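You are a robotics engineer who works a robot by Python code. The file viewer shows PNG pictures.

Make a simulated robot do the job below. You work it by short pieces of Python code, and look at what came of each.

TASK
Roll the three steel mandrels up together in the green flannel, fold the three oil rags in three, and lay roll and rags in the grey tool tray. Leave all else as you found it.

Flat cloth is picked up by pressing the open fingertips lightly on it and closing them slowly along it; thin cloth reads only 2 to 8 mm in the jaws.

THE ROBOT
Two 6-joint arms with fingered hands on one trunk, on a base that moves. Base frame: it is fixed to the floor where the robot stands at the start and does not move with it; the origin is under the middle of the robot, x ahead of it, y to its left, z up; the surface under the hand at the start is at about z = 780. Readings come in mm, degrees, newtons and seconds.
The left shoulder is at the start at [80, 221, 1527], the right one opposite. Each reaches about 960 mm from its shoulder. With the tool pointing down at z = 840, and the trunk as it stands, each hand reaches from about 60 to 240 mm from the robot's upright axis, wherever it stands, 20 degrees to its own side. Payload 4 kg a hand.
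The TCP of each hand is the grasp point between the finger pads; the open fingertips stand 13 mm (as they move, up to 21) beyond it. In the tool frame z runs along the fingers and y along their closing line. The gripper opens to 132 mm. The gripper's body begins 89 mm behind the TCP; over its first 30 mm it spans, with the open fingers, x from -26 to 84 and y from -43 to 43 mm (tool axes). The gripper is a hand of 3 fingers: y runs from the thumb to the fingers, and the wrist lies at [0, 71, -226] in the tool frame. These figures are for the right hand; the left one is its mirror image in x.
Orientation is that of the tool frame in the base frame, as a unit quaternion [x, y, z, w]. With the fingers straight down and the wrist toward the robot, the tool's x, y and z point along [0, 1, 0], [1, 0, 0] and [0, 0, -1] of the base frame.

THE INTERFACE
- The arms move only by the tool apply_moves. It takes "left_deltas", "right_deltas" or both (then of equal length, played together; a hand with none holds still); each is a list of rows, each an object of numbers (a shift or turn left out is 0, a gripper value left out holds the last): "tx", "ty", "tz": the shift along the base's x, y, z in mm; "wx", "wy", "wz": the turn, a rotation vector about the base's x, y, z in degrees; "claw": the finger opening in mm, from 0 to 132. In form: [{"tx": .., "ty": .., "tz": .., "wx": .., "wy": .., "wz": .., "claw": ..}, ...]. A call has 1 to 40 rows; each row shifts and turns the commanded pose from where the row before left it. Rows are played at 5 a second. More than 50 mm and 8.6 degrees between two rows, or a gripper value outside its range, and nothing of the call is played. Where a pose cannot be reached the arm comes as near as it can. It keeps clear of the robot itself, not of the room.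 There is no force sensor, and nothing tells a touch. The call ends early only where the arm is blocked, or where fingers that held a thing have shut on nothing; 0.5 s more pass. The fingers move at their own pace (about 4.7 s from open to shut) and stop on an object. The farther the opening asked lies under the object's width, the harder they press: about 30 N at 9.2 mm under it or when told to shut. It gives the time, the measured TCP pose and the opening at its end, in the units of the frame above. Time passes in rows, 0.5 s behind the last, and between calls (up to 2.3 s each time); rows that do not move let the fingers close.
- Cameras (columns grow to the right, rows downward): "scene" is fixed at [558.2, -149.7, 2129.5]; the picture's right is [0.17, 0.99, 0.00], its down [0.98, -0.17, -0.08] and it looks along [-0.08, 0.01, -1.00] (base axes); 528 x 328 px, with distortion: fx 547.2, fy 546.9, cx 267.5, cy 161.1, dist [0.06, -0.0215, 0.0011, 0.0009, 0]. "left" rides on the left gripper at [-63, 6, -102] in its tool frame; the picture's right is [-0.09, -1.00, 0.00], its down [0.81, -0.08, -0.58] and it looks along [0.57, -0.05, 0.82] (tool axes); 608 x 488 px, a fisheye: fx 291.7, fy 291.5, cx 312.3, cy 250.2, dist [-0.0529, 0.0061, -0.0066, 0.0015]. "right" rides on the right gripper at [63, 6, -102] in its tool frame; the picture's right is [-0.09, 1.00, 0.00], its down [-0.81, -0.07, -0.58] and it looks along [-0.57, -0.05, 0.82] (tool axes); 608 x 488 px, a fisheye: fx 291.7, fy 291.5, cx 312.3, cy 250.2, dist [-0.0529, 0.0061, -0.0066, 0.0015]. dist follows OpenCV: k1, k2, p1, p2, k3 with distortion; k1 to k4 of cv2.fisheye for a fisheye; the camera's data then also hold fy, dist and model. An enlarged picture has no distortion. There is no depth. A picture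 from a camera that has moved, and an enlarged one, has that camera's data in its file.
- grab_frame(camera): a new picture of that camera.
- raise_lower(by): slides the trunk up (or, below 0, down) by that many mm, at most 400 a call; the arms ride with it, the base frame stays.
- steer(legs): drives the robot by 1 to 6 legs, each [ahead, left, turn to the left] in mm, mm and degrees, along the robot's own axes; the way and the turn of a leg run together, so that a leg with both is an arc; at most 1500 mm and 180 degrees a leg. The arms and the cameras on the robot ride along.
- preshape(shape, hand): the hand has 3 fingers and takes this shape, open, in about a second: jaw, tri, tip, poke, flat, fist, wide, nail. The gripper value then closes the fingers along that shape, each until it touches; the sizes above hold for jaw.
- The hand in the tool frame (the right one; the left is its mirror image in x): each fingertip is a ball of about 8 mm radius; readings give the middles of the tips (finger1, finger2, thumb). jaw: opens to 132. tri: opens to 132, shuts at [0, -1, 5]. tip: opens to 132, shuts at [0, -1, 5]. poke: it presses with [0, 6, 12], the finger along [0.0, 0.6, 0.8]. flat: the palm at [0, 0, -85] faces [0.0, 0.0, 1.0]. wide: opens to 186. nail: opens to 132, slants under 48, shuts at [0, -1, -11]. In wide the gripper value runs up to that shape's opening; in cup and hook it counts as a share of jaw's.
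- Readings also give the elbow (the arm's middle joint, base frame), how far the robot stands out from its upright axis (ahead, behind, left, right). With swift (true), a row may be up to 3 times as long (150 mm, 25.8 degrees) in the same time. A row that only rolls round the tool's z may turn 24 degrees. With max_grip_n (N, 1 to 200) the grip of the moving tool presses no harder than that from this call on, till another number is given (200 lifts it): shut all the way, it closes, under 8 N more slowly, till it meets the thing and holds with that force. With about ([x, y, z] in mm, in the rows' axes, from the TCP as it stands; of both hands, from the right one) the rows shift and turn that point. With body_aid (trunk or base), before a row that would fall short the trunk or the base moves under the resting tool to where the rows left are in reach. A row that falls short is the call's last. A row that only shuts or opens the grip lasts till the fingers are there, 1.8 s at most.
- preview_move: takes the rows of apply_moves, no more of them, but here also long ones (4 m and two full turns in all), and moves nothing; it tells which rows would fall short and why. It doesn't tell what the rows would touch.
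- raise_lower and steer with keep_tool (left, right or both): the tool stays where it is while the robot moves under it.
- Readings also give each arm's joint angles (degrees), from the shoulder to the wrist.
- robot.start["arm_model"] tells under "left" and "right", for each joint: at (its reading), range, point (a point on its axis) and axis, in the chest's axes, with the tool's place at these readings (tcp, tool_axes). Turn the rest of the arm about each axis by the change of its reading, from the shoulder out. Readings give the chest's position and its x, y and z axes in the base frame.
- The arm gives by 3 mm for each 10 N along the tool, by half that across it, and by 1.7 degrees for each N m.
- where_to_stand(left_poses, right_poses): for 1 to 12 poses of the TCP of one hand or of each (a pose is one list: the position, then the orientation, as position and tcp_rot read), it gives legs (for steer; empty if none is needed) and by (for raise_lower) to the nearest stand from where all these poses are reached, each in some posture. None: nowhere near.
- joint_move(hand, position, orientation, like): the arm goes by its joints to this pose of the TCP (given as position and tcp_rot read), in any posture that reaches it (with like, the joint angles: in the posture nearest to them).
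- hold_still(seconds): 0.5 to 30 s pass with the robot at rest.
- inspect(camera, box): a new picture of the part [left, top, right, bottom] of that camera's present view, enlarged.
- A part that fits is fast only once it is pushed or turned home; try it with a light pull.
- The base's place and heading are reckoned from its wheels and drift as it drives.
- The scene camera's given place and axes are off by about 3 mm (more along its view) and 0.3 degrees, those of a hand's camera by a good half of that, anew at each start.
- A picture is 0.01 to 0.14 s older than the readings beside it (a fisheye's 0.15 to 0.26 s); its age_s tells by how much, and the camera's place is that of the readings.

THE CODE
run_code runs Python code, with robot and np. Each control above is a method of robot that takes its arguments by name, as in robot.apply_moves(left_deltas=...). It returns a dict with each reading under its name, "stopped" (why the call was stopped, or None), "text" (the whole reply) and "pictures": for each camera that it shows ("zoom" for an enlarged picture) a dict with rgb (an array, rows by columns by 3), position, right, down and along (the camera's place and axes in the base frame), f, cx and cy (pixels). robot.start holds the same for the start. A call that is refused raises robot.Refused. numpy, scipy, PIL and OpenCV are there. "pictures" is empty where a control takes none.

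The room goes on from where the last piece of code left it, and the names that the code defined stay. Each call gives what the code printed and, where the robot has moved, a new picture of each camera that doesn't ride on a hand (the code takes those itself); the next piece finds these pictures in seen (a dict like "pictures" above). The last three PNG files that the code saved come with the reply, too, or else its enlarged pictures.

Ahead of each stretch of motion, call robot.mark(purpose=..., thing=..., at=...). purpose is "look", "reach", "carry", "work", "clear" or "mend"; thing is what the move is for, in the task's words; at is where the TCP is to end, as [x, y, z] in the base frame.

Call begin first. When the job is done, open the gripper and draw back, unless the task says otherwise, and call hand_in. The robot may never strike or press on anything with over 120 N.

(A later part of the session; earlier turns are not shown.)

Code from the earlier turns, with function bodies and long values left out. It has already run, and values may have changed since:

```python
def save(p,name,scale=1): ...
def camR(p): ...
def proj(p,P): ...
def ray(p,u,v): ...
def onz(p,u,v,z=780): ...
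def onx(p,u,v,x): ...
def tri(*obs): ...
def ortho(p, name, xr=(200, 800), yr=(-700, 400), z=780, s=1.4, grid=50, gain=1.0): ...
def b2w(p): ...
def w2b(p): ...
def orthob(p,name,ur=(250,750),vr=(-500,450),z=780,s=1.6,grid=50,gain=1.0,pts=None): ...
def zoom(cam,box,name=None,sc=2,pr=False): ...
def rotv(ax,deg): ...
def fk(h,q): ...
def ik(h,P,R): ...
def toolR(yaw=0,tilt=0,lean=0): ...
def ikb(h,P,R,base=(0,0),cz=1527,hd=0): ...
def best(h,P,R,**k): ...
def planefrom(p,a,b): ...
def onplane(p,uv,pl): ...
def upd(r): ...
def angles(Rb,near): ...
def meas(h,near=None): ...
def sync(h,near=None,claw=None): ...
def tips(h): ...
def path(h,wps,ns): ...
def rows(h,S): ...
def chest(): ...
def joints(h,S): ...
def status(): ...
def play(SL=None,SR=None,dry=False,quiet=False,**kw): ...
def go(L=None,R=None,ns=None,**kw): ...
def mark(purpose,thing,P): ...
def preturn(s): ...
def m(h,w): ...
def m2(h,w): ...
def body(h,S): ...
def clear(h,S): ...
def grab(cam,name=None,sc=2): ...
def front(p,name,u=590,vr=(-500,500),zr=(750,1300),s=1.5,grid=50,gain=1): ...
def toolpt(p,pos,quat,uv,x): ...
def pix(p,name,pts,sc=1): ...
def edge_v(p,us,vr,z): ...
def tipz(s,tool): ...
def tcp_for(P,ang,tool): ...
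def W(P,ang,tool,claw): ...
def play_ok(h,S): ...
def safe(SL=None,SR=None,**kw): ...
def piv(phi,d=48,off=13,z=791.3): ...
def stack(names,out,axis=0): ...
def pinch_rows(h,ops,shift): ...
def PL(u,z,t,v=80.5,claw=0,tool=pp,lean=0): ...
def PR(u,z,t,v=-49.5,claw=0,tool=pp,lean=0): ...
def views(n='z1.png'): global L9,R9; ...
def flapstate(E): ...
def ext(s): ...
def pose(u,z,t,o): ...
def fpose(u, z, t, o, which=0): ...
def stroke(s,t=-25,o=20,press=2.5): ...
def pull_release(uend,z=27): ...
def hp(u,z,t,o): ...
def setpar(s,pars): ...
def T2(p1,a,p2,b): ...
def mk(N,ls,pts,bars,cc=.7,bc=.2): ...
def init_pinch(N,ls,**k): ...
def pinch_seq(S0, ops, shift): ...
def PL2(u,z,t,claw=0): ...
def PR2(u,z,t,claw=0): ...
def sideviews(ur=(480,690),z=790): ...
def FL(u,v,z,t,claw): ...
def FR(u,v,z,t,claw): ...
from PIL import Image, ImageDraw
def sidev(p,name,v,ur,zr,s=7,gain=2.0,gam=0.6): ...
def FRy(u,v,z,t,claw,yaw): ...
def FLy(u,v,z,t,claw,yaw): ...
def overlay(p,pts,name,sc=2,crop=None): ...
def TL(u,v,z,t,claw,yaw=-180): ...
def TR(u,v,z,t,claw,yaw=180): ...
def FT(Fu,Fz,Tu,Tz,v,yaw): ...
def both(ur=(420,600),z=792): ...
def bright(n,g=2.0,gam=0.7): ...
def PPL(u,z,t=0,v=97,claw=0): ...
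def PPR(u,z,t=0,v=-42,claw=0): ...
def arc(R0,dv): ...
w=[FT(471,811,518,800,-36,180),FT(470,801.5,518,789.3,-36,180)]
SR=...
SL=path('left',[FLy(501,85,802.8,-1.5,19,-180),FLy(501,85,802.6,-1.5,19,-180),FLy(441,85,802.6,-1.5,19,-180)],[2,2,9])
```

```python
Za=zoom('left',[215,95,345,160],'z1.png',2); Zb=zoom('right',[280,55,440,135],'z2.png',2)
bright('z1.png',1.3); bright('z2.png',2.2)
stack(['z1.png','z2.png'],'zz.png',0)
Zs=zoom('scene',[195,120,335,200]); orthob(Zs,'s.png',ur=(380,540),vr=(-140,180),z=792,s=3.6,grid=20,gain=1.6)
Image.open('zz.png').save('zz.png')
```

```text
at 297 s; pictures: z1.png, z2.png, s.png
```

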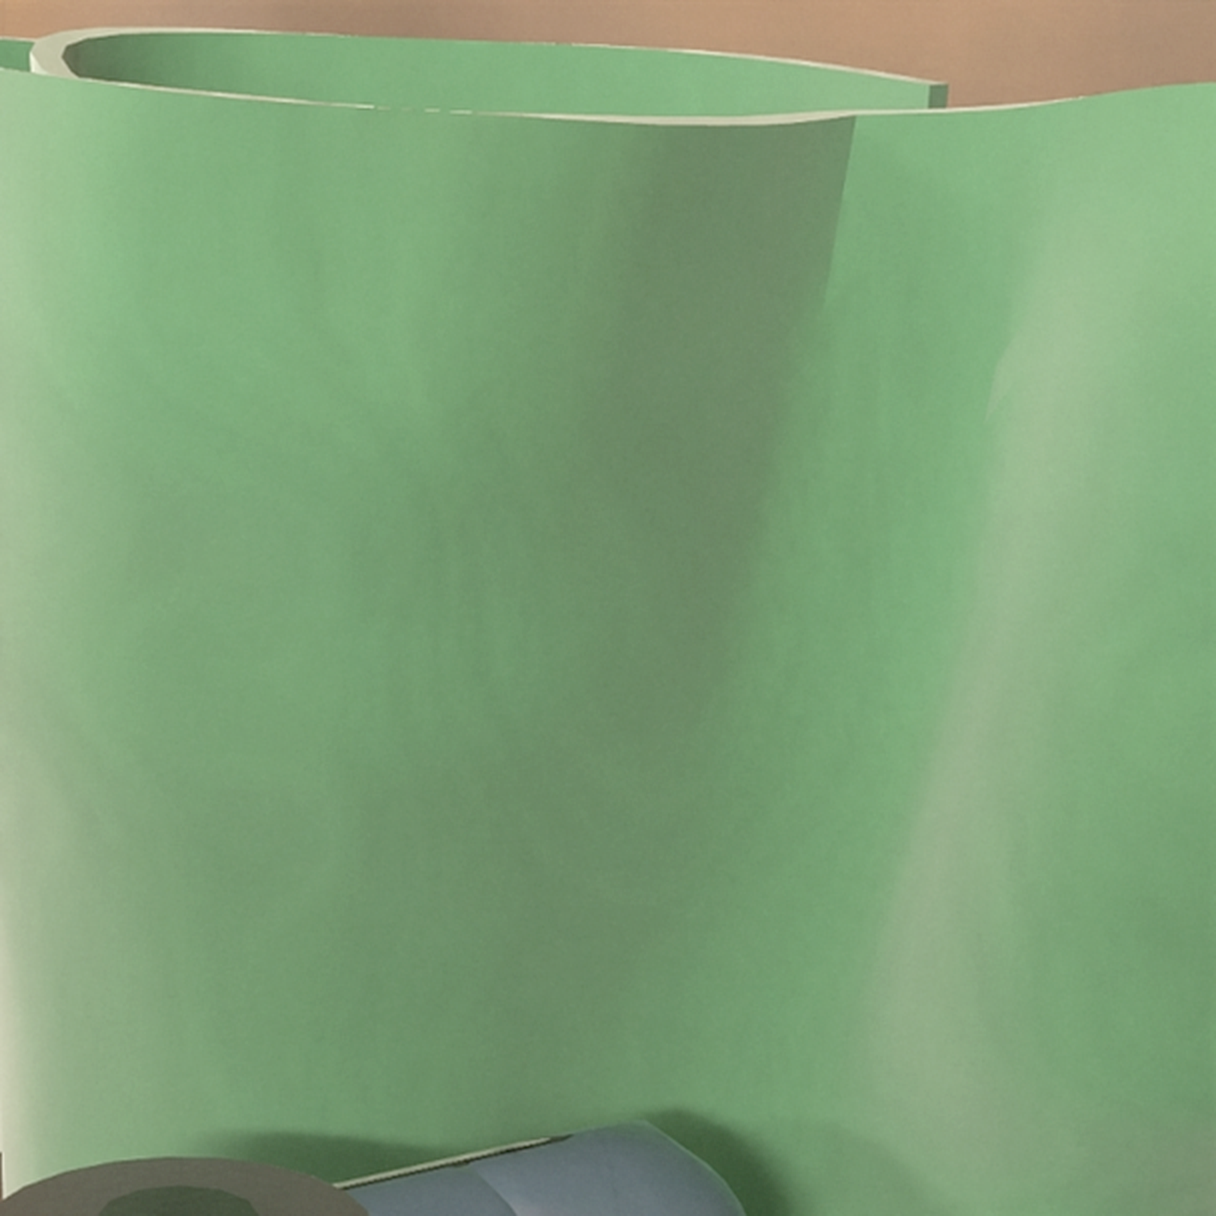

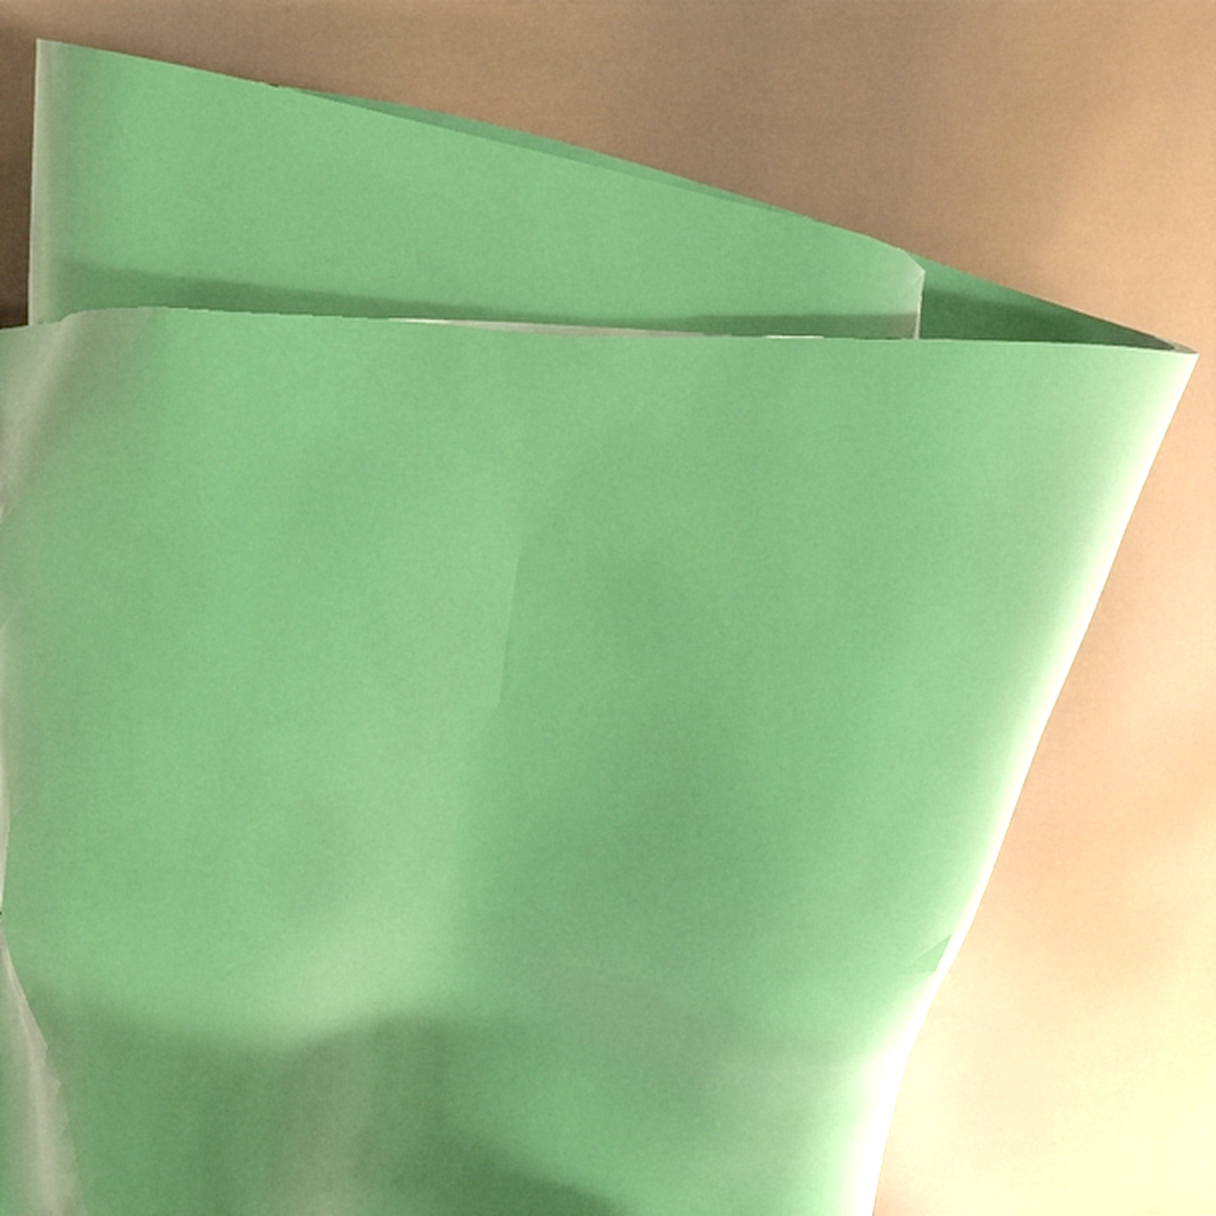

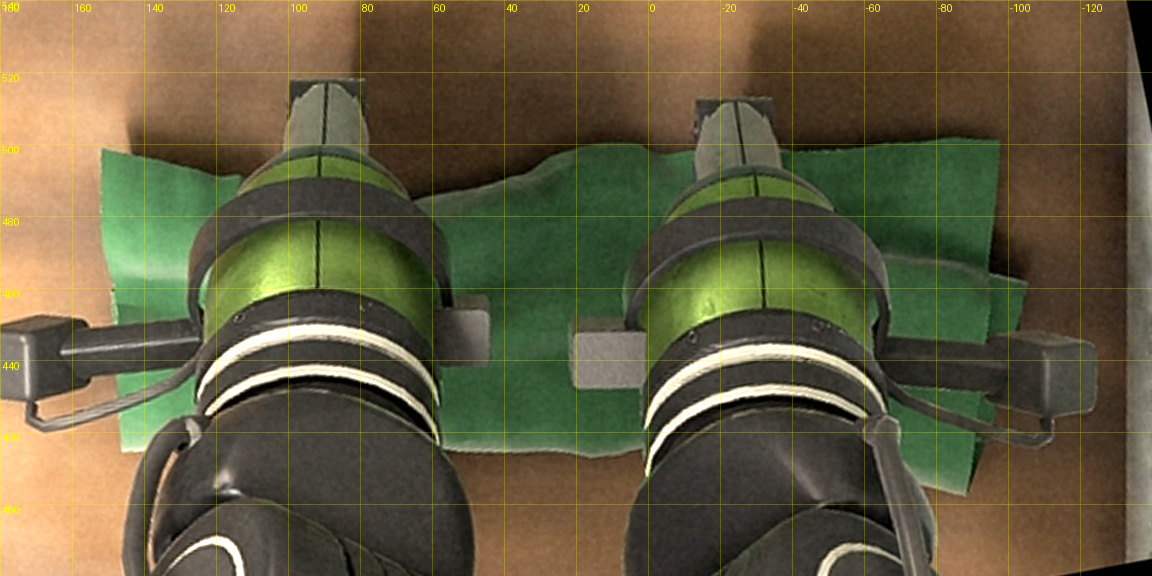

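```python
mark('work','green flannel',[420,85,810])
SL=path('left',[FLy(440,85,804.8,-3,19,-180),FLy(404,85,804.8,-3,19,-180)],[2,7])
SR=path('right',[FLy(436,-25,801.4,-3,19,180),FLy(402,-25,801.4,-3,19,180)],[2,7])
r=safe(SL,SR)
both(ur=(350,530),z=792)
stack(['z1.png','z2.png'],'zz.png',1)
Image.open('o.png').save('o.png'); Image.open('zz.png').save('zz.png')
```

```text
left cmd [421.2, 85.0, 810.7, -180.0, -3.0, 0.0, 19.0] 
    meas [423.8, 84.1, 810.9, -180.3, -2.8, 0.2, 18.6] q [-27.4, -10.2, 0.0, 86.5, -28.6, -40.2, -136.7] 
    tips [[407.9, 96.3, 805.7], [406.8, 72.9, 805.2], [443.2, 83.5, 808.3]]
right cmd [419.2, -25.0, 807.3, 180.0, -3.0, 0.0, 19.0] 
    meas [421.0, -24.0, 808.7, 180.0, -3.0, -0.1, 18.6] q [-37.4, -5.6, 0.0, 81.5, -35.6, -45.2, -124.0] 
    tips [[405.1, -35.7, 801.8], [405.0, -11.5, 802.6], [439.4, -23.6, 805.3]]
t 299.9 chest [1.5, -0.5, 1527.2] base [-2.6, -0.8, -20.8] stopped None
at 300 s; pictures: scene, z2.png, o.png, zz.png
```

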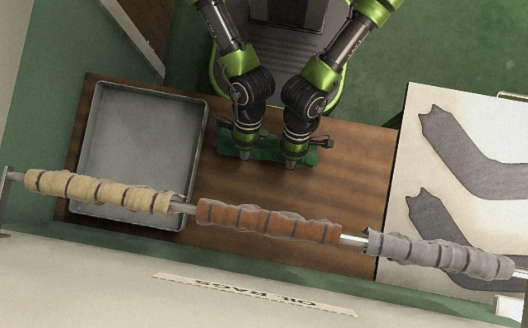

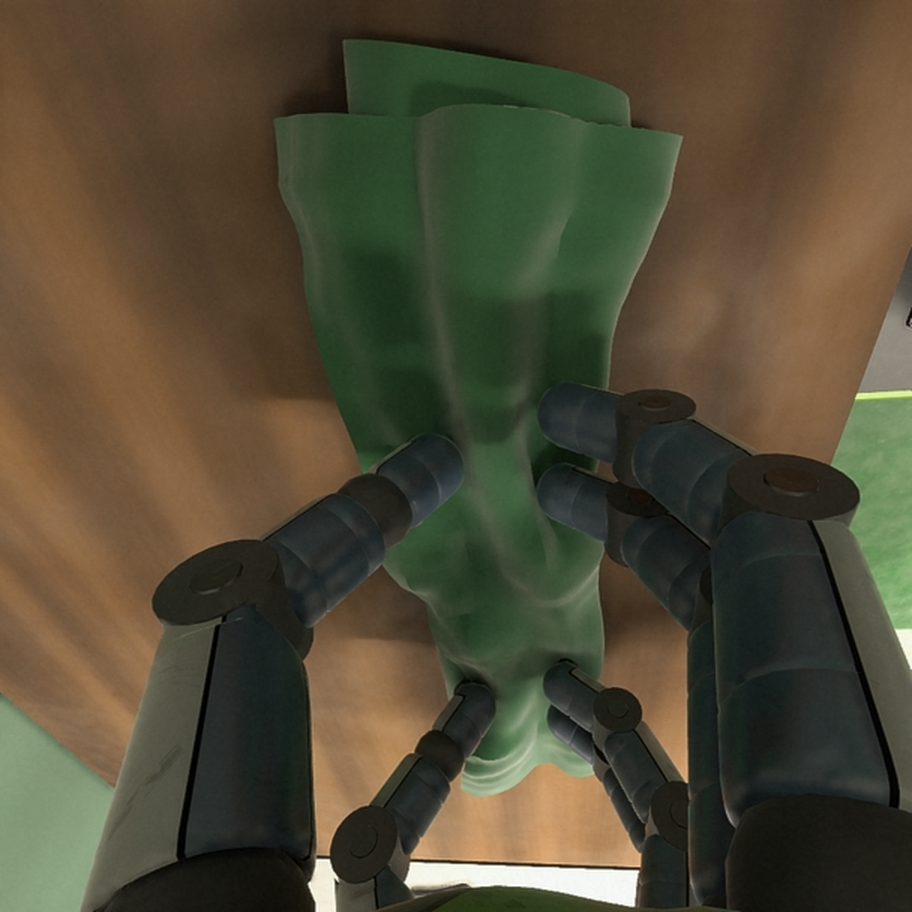

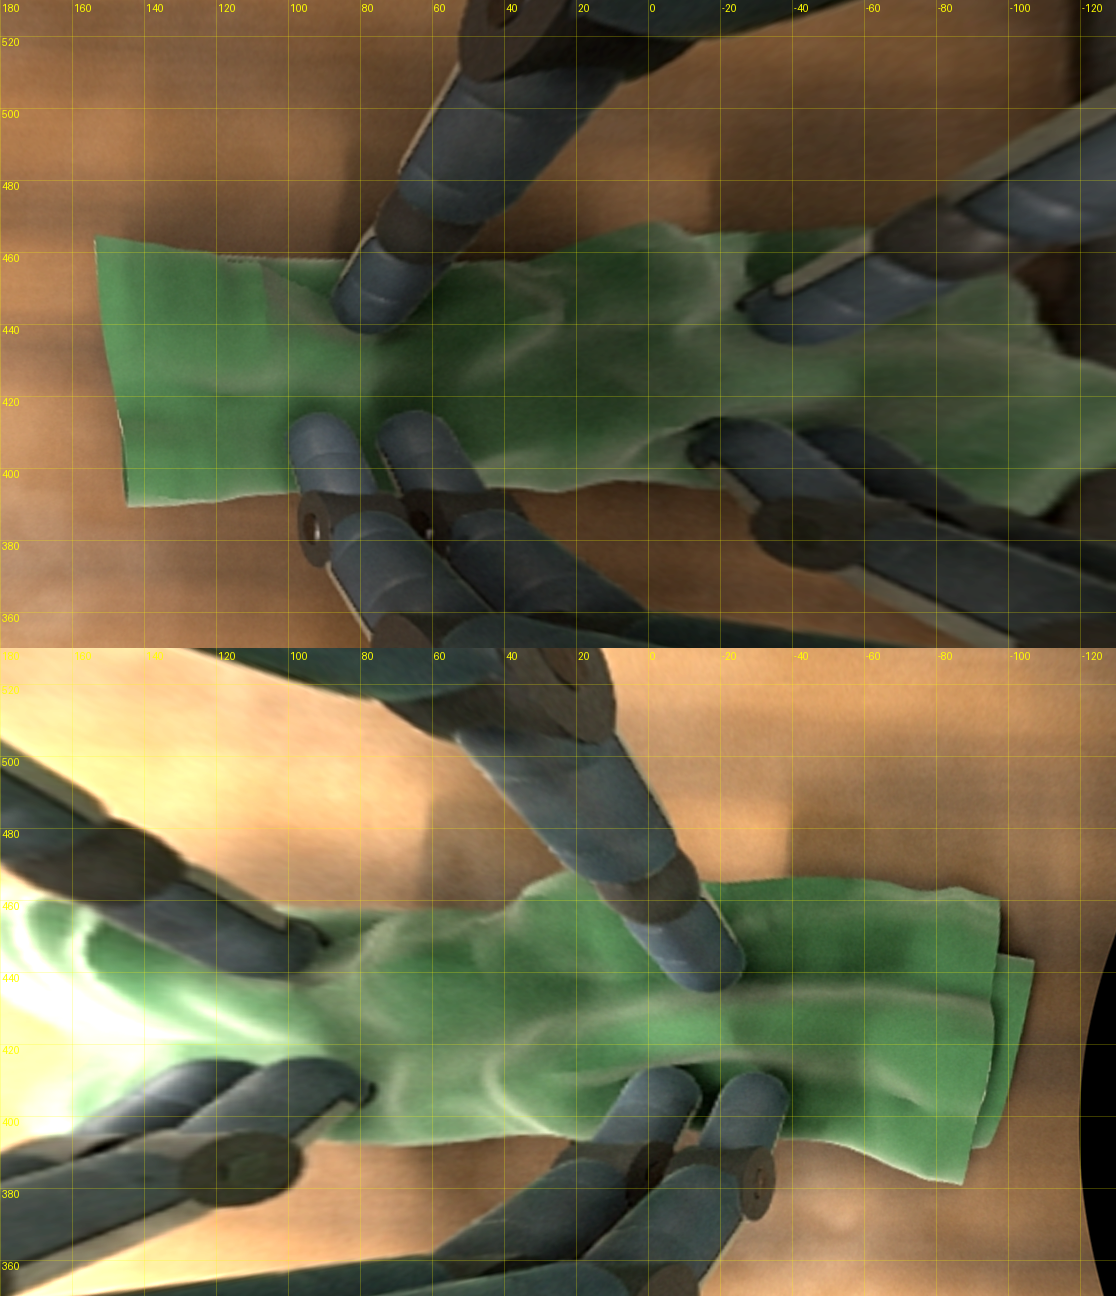

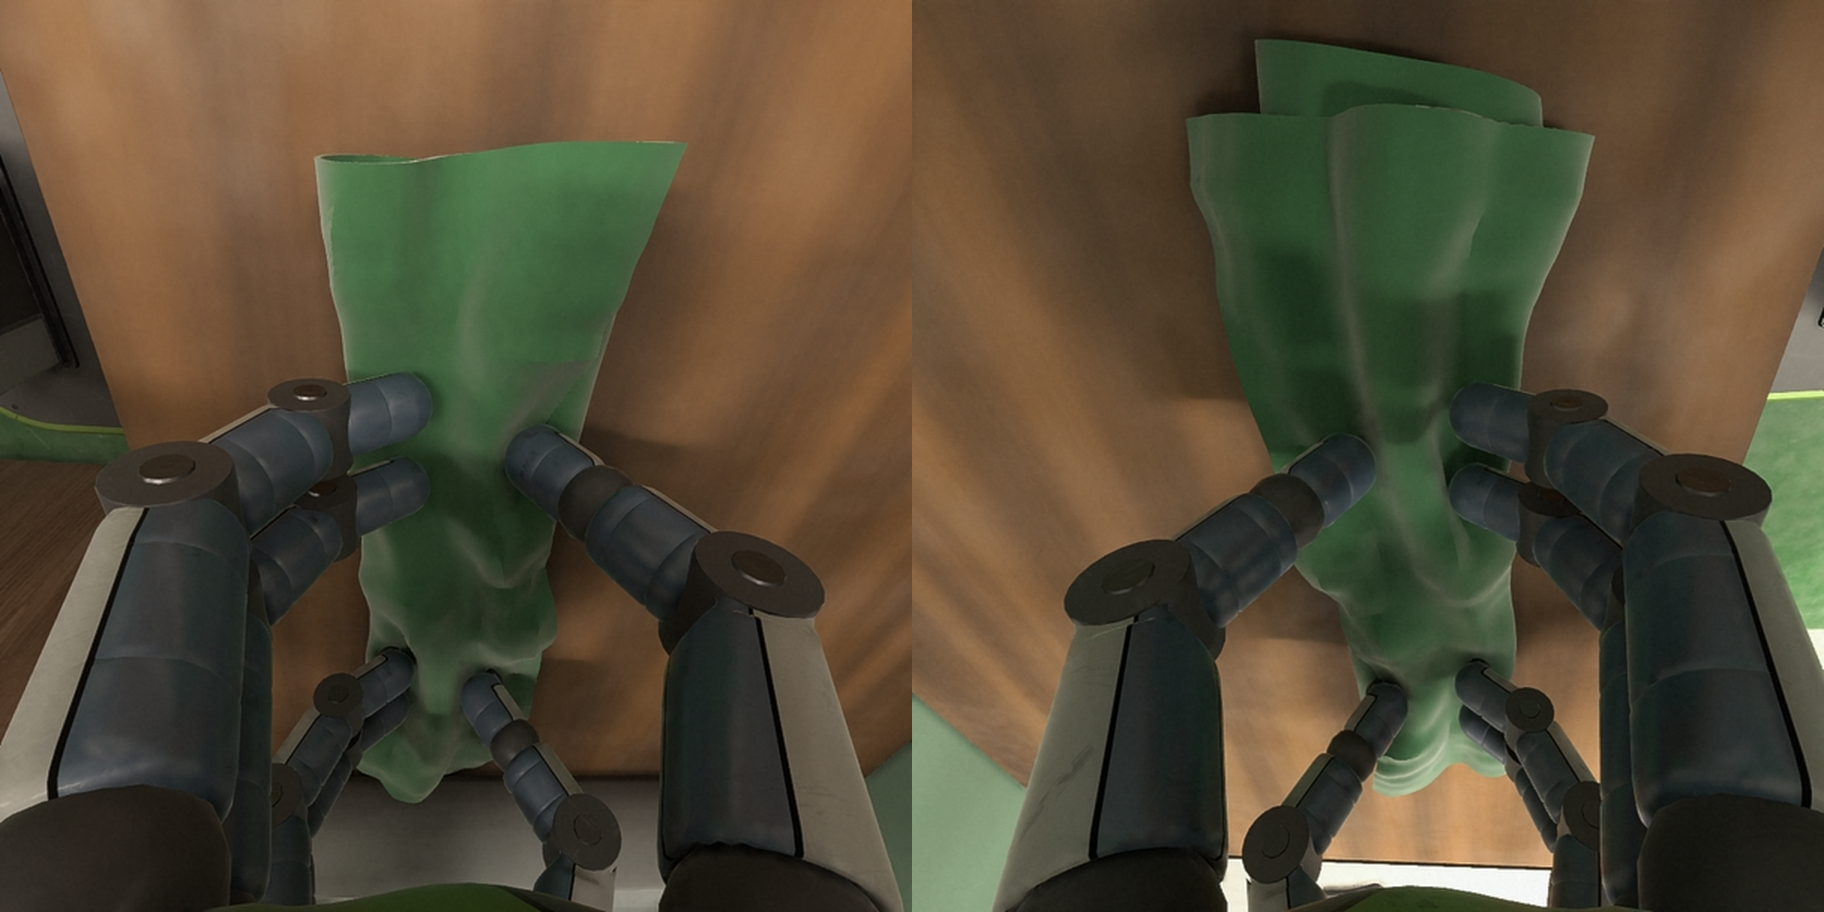

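```python
mark('carry','roll',[603,85,808])
def pushpath(h,v,yaw,u0):
    wp=[FLy(u0-2,v,815,-6,24,yaw),FLy(378,v,815,-14,38,yaw),FLy(374,v,798,-19,50,yaw),FLy(378,v,790.3,-20,50,yaw),FLy(420,v,790.0,-20,50,yaw),FLy(540,v,790.2,-20,50,yaw),FLy(572,v,790.2,-20,50,yaw)]
    S=path(h,wp,[1,3,3,2,4,6,4]); S[:7,6]=[24,29,34,39,44,50,50]; S[7:,6]=50
    return S
SL=pushpath('left',85,-180,404); SR=pushpath('right',-25,180,402)
clear('left',SL); clear('right',SR)
r=play(SL,SR,dry=True)
for h,S in (('left',SL),('right',SR)):
    print(h,[ (np.round(j[0]).tolist(),round(j[1]),round(j[2])) for j in joints(h,S)[::3]])
```

```text
left elbow min [  14.  186. 1151.] max [ 176.  268. 1165.] | wrist min [262.  85. 994.] max [ 458.   86. 1039.]
right elbow min [  49. -252. 1151.] max [ 198. -160. 1175.] | wrist min [263. -26. 994.] max [ 458.  -26. 1039.]
left rows 23 max step 23.6 mm 3.0 deg min margin 39 max dq 7 end q [-20.0, 10.0, 56.0, -65.0, -19.0, -106.0]
right rows 23 max step 23.6 mm 3.0 deg min margin 48 max dq 6 end q [-27.0, 15.0, 50.0, -73.0, -24.0, -94.0]
every row is in reach
left fingertips at the last pose, as now bent (base frame): [[585.0, -115.0, 795.0], [577.0, -137.0, 795.0], [613.0, -138.0, 808.0]]
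right fingertips at the last pose, as now bent (base frame): [[537.0, -239.0, 794.0], [546.0, -217.0, 795.0], [572.0, -240.0, 807.0]]
left [([-29.0, -12.0, 89.0, -33.0, -40.0, -133.0], 39, 4), ([-34.0, -18.0, 92.0, -50.0, -36.0, -115.0], 48, 6), ([-36.0, -18.0, 87.0, -65.0, -34.0, -99.0], 48, 4), ([-35.0, -16.0, 84.0, -68.0, -33.0, -96.0], 50, 1), ([-31.0, -12.0, 81.0, -66.0, -29.0, -100.0], 54, 2), ([-25.0, -4.0, 73.0, -63.0, -24.0, -106.0], 62, 3), ([-21.0, 5.0, 63.0, -63.0, -21.0, -108.0], 61, 3), ([-20.0, 10.0, 57.0, -65.0, -19.0, -106.0], 55, 2)]
right [([-38.0, -7.0, 85.0, -39.0, -45.0, -122.0], 50, 3), ([-44.0, -12.0, 87.0, -53.0, -45.0, -107.0], 54, 5), ([-47.0, -12.0, 83.0, -65.0, -43.0, -94.0], 54, 3), ([-46.0, -11.0, 80.0, -68.0, -42.0, -91.0], 55, 1), ([-41.0, -7.0, 76.0, -67.0, -38.0, -94.0], 59, 2), ([-34.0, 1.0, 68.0, -67.0, -32.0, -98.0], 66, 3), ([-29.0, 9.0, 57.0, -69.0, -27.0, -97.0], 55, 3), ([-28.0, 14.0, 50.0, -73.0, -25.0, -95.0], 48, 2)]
at 300 s; pictures: scene
```

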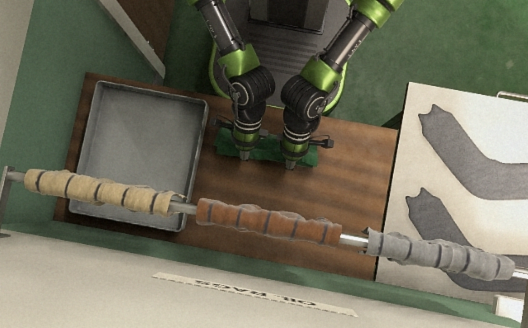

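```python
SLp,SRp=SL.copy(),SR.copy()
r=safe(SLp[:14],SRp[:14])
both(ur=(380,560),z=792)
stack(['z1.png','z2.png'],'zz.png',1)
Image.open('o.png').save('o.png'); Image.open('zz.png').save('zz.png')
```

```text
left cmd [466.0, 85.0, 806.0, -180.0, -20.0, 0.0, 50.0] 
    meas [467.4, 84.2, 804.9, -180.1, -19.7, 0.2, 51.3] q [-29.0, -9.9, 0.0, 79.0, -64.1, -27.5, -103.0] 
    tips [[436.8, 95.8, 788.1], [437.2, 72.2, 788.7], [500.5, 84.4, 812.9]]
right cmd [466.0, -25.0, 806.0, 180.0, -20.0, 0.0, 50.0] 
    meas [465.1, -25.3, 804.9, 179.9, -19.5, -0.1, 50.5] q [-39.0, -5.1, 0.0, 74.4, -66.3, -36.3, -96.2] 
    tips [[434.0, -36.8, 789.1], [434.7, -13.5, 789.5], [499.3, -25.7, 812.6]]
t 303.3 chest [1.3, -0.2, 1527.2] base [-2.6, -0.8, -20.8] stopped None
at 303 s; pictures: scene, z2.png, o.png, zz.png
```

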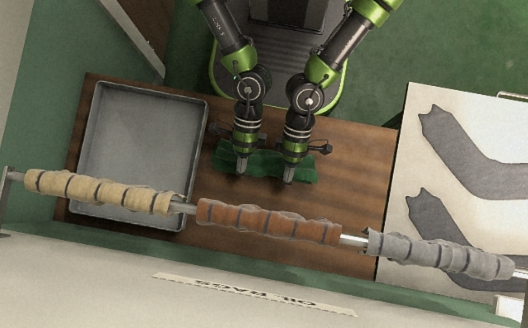

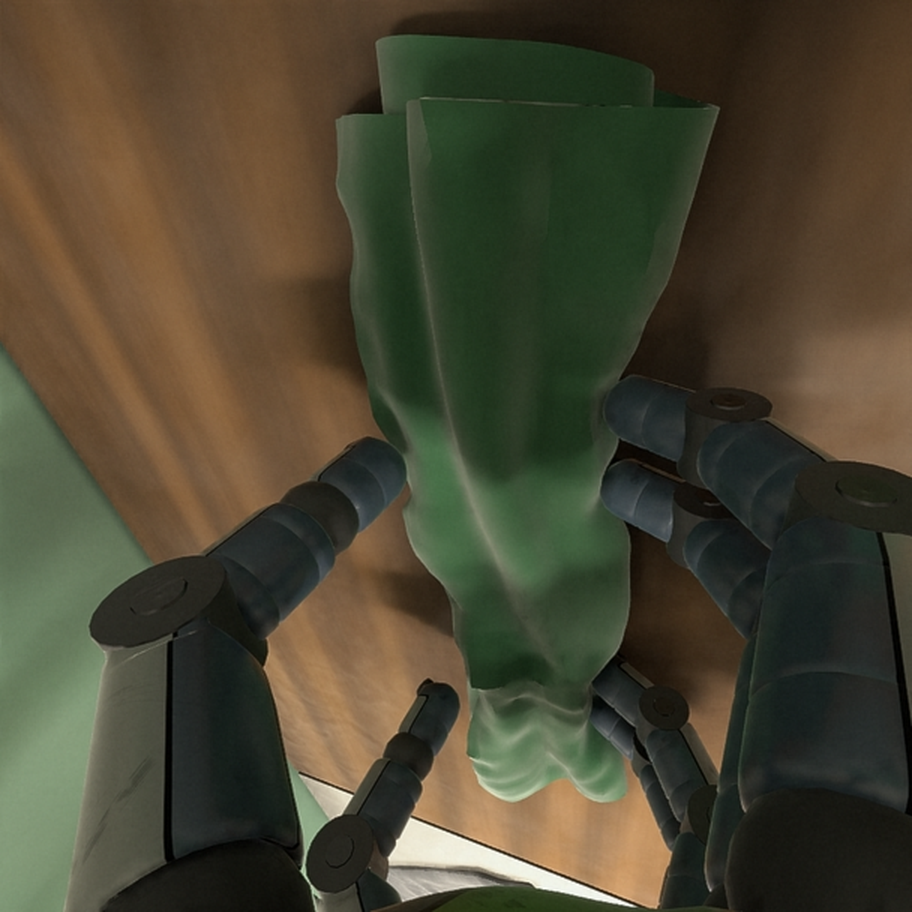

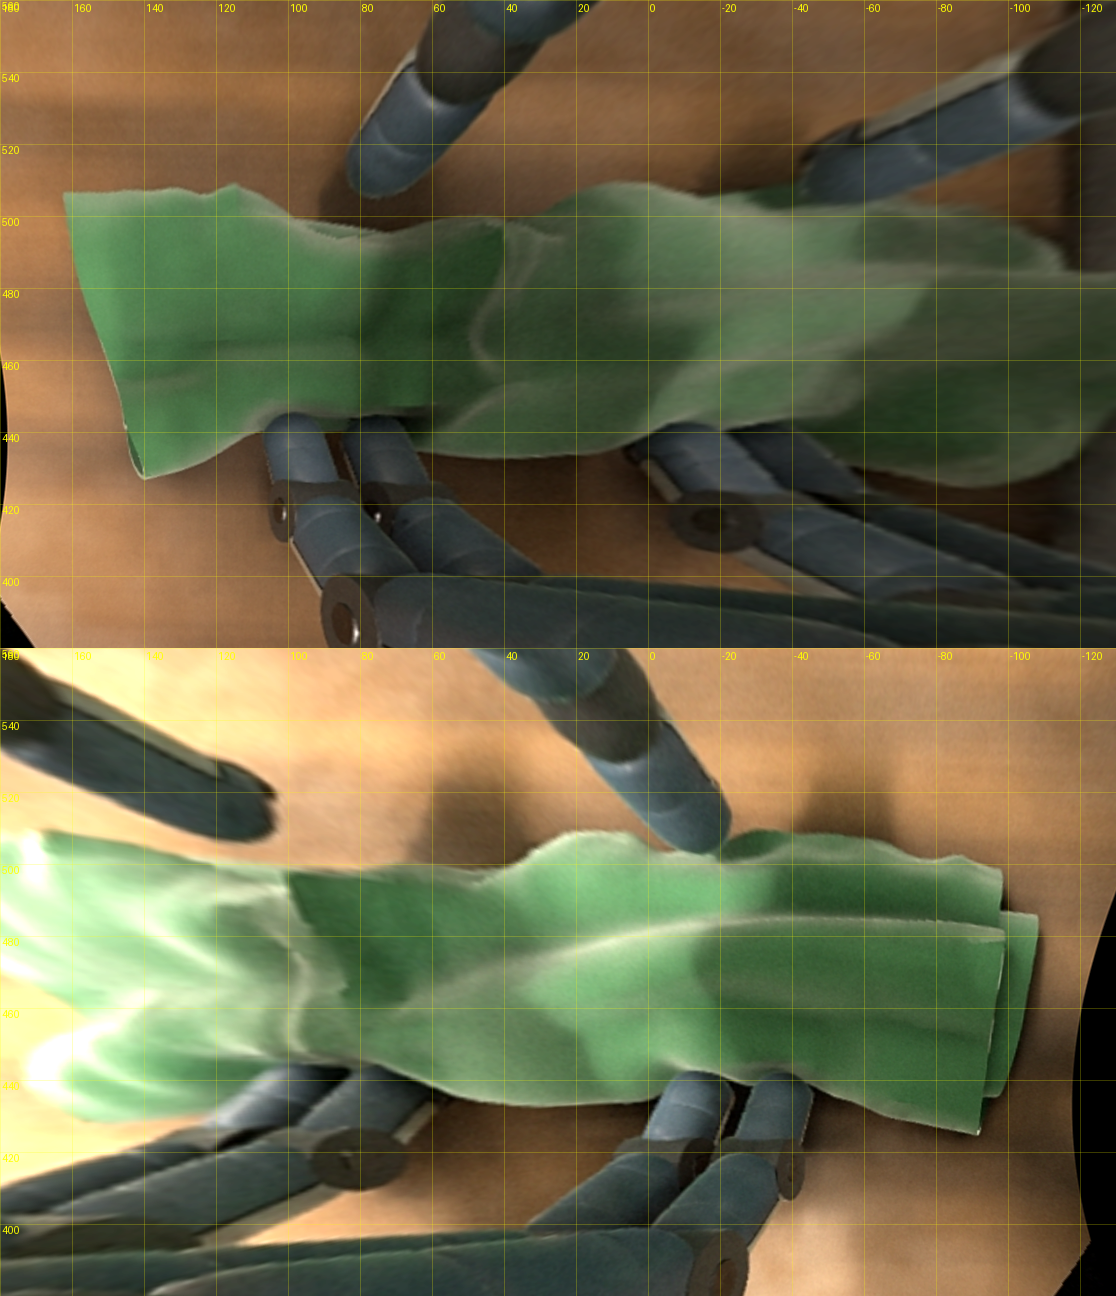

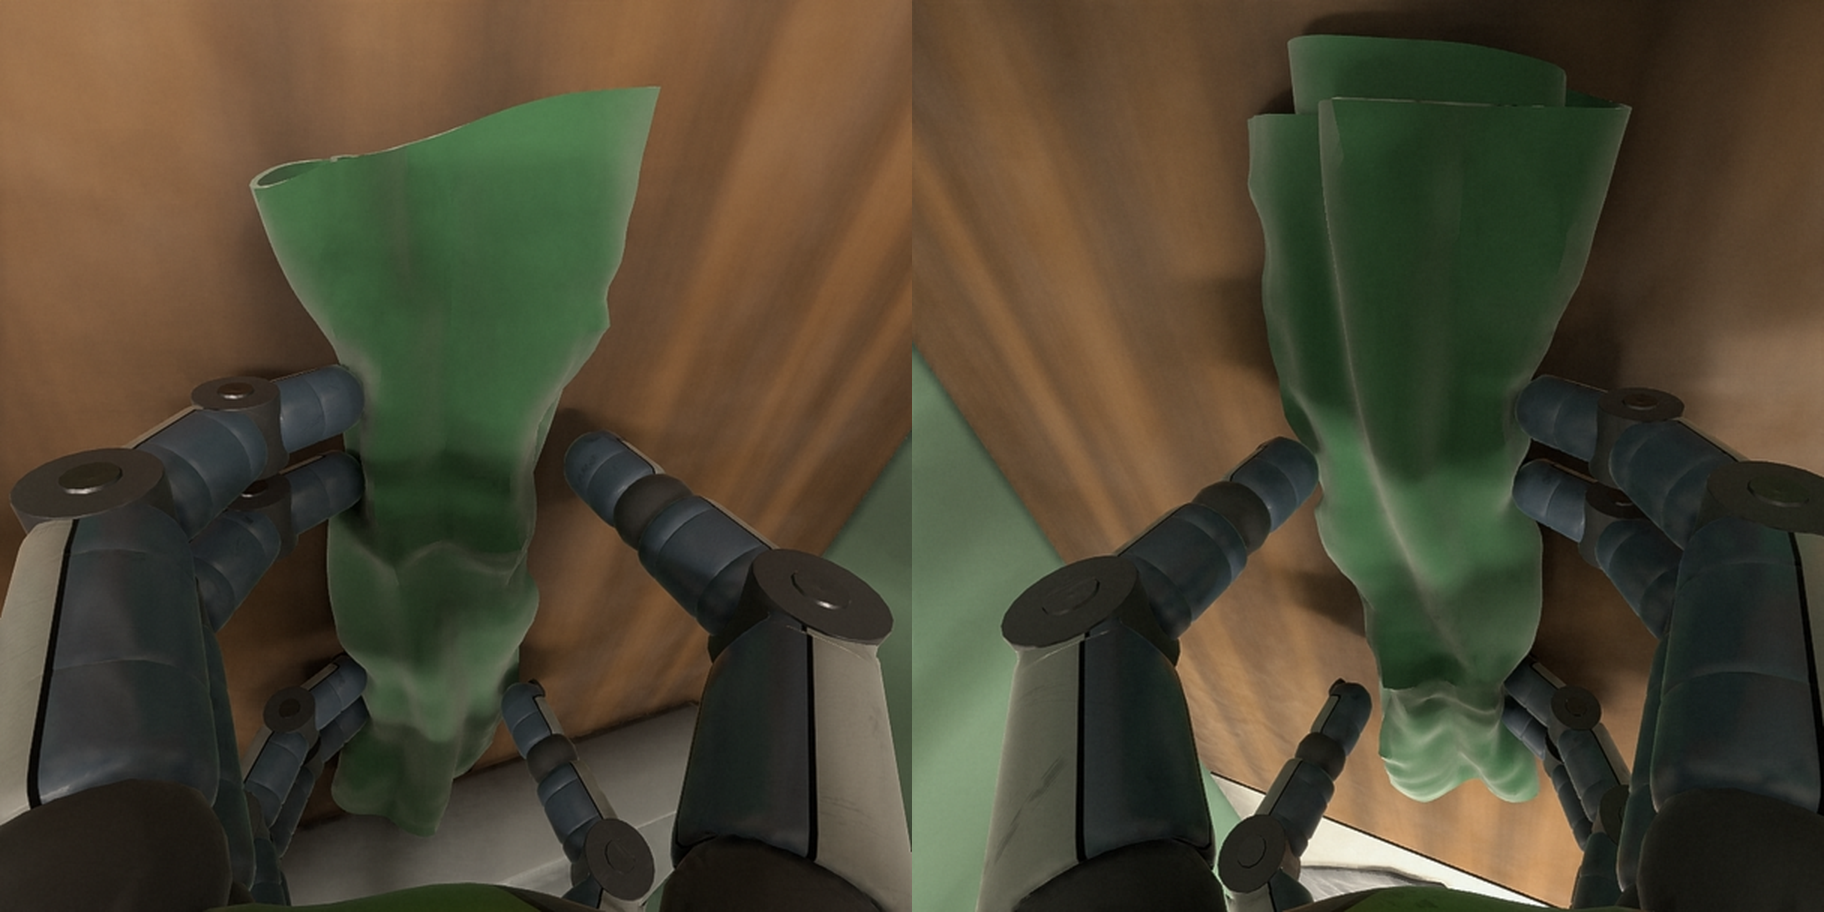

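```python
SL=path('left',[FLy(500,85,791.5,-20,50,-180),FLy(577,85,791.5,-20,50,-180),FLy(577,85,791.5,-20,50,-180)],[4,5,1])
SR=path('right',[FLy(502,-25,790.6,-20,50,180),FLy(579,-25,790.6,-20,50,180),FLy(579,-25,790.6,-20,50,180)],[4,5,1])
r=safe(SL,SR,quiet=True)
mark('clear','roll',[585,85,850])
SL=path('left',[FLy(568,85,796,-20,50,-180),FLy(555,85,835,-20,50,-180)],[2,3])
SR=path('right',[FLy(570,-25,796,-20,50,180),FLy(555,-25,835,-20,50,180)],[2,3])
r=safe(SL,SR)
both(ur=(530,700),z=792)
stack(['z1.png','z2.png'],'zz.png',1)
Image.open('o.png').save('o.png'); Image.open('zz.png').save('zz.png')
```

```text
left cmd [584.3, 85.0, 851.0, -180.0, -20.0, 0.0, 50.0] 
    meas [586.2, 84.1, 849.7, -180.2, -19.8, 0.1, 49.1] q [-20.5, 3.6, 0.0, 72.9, -45.0, -25.1, -127.1] 
    tips [[557.4, 96.0, 833.4], [557.5, 72.1, 833.7], [619.3, 84.3, 857.7]]
right cmd [584.3, -25.0, 851.0, 180.0, -20.0, 0.0, 50.0] 
    meas [583.9, -24.5, 849.1, 179.9, -20.0, -0.2, 49.4] q [-28.7, 7.6, 0.0, 67.9, -54.9, -30.5, -113.8] 
    tips [[554.2, -36.6, 832.8], [554.7, -12.8, 832.3], [618.0, -25.0, 857.1]]
t 307.4 chest [3.1, -0.9, 1527.2] base [-2.6, -0.8, -20.8] stopped None
at 307 s; pictures: scene, z2.png, o.png, zz.png
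```

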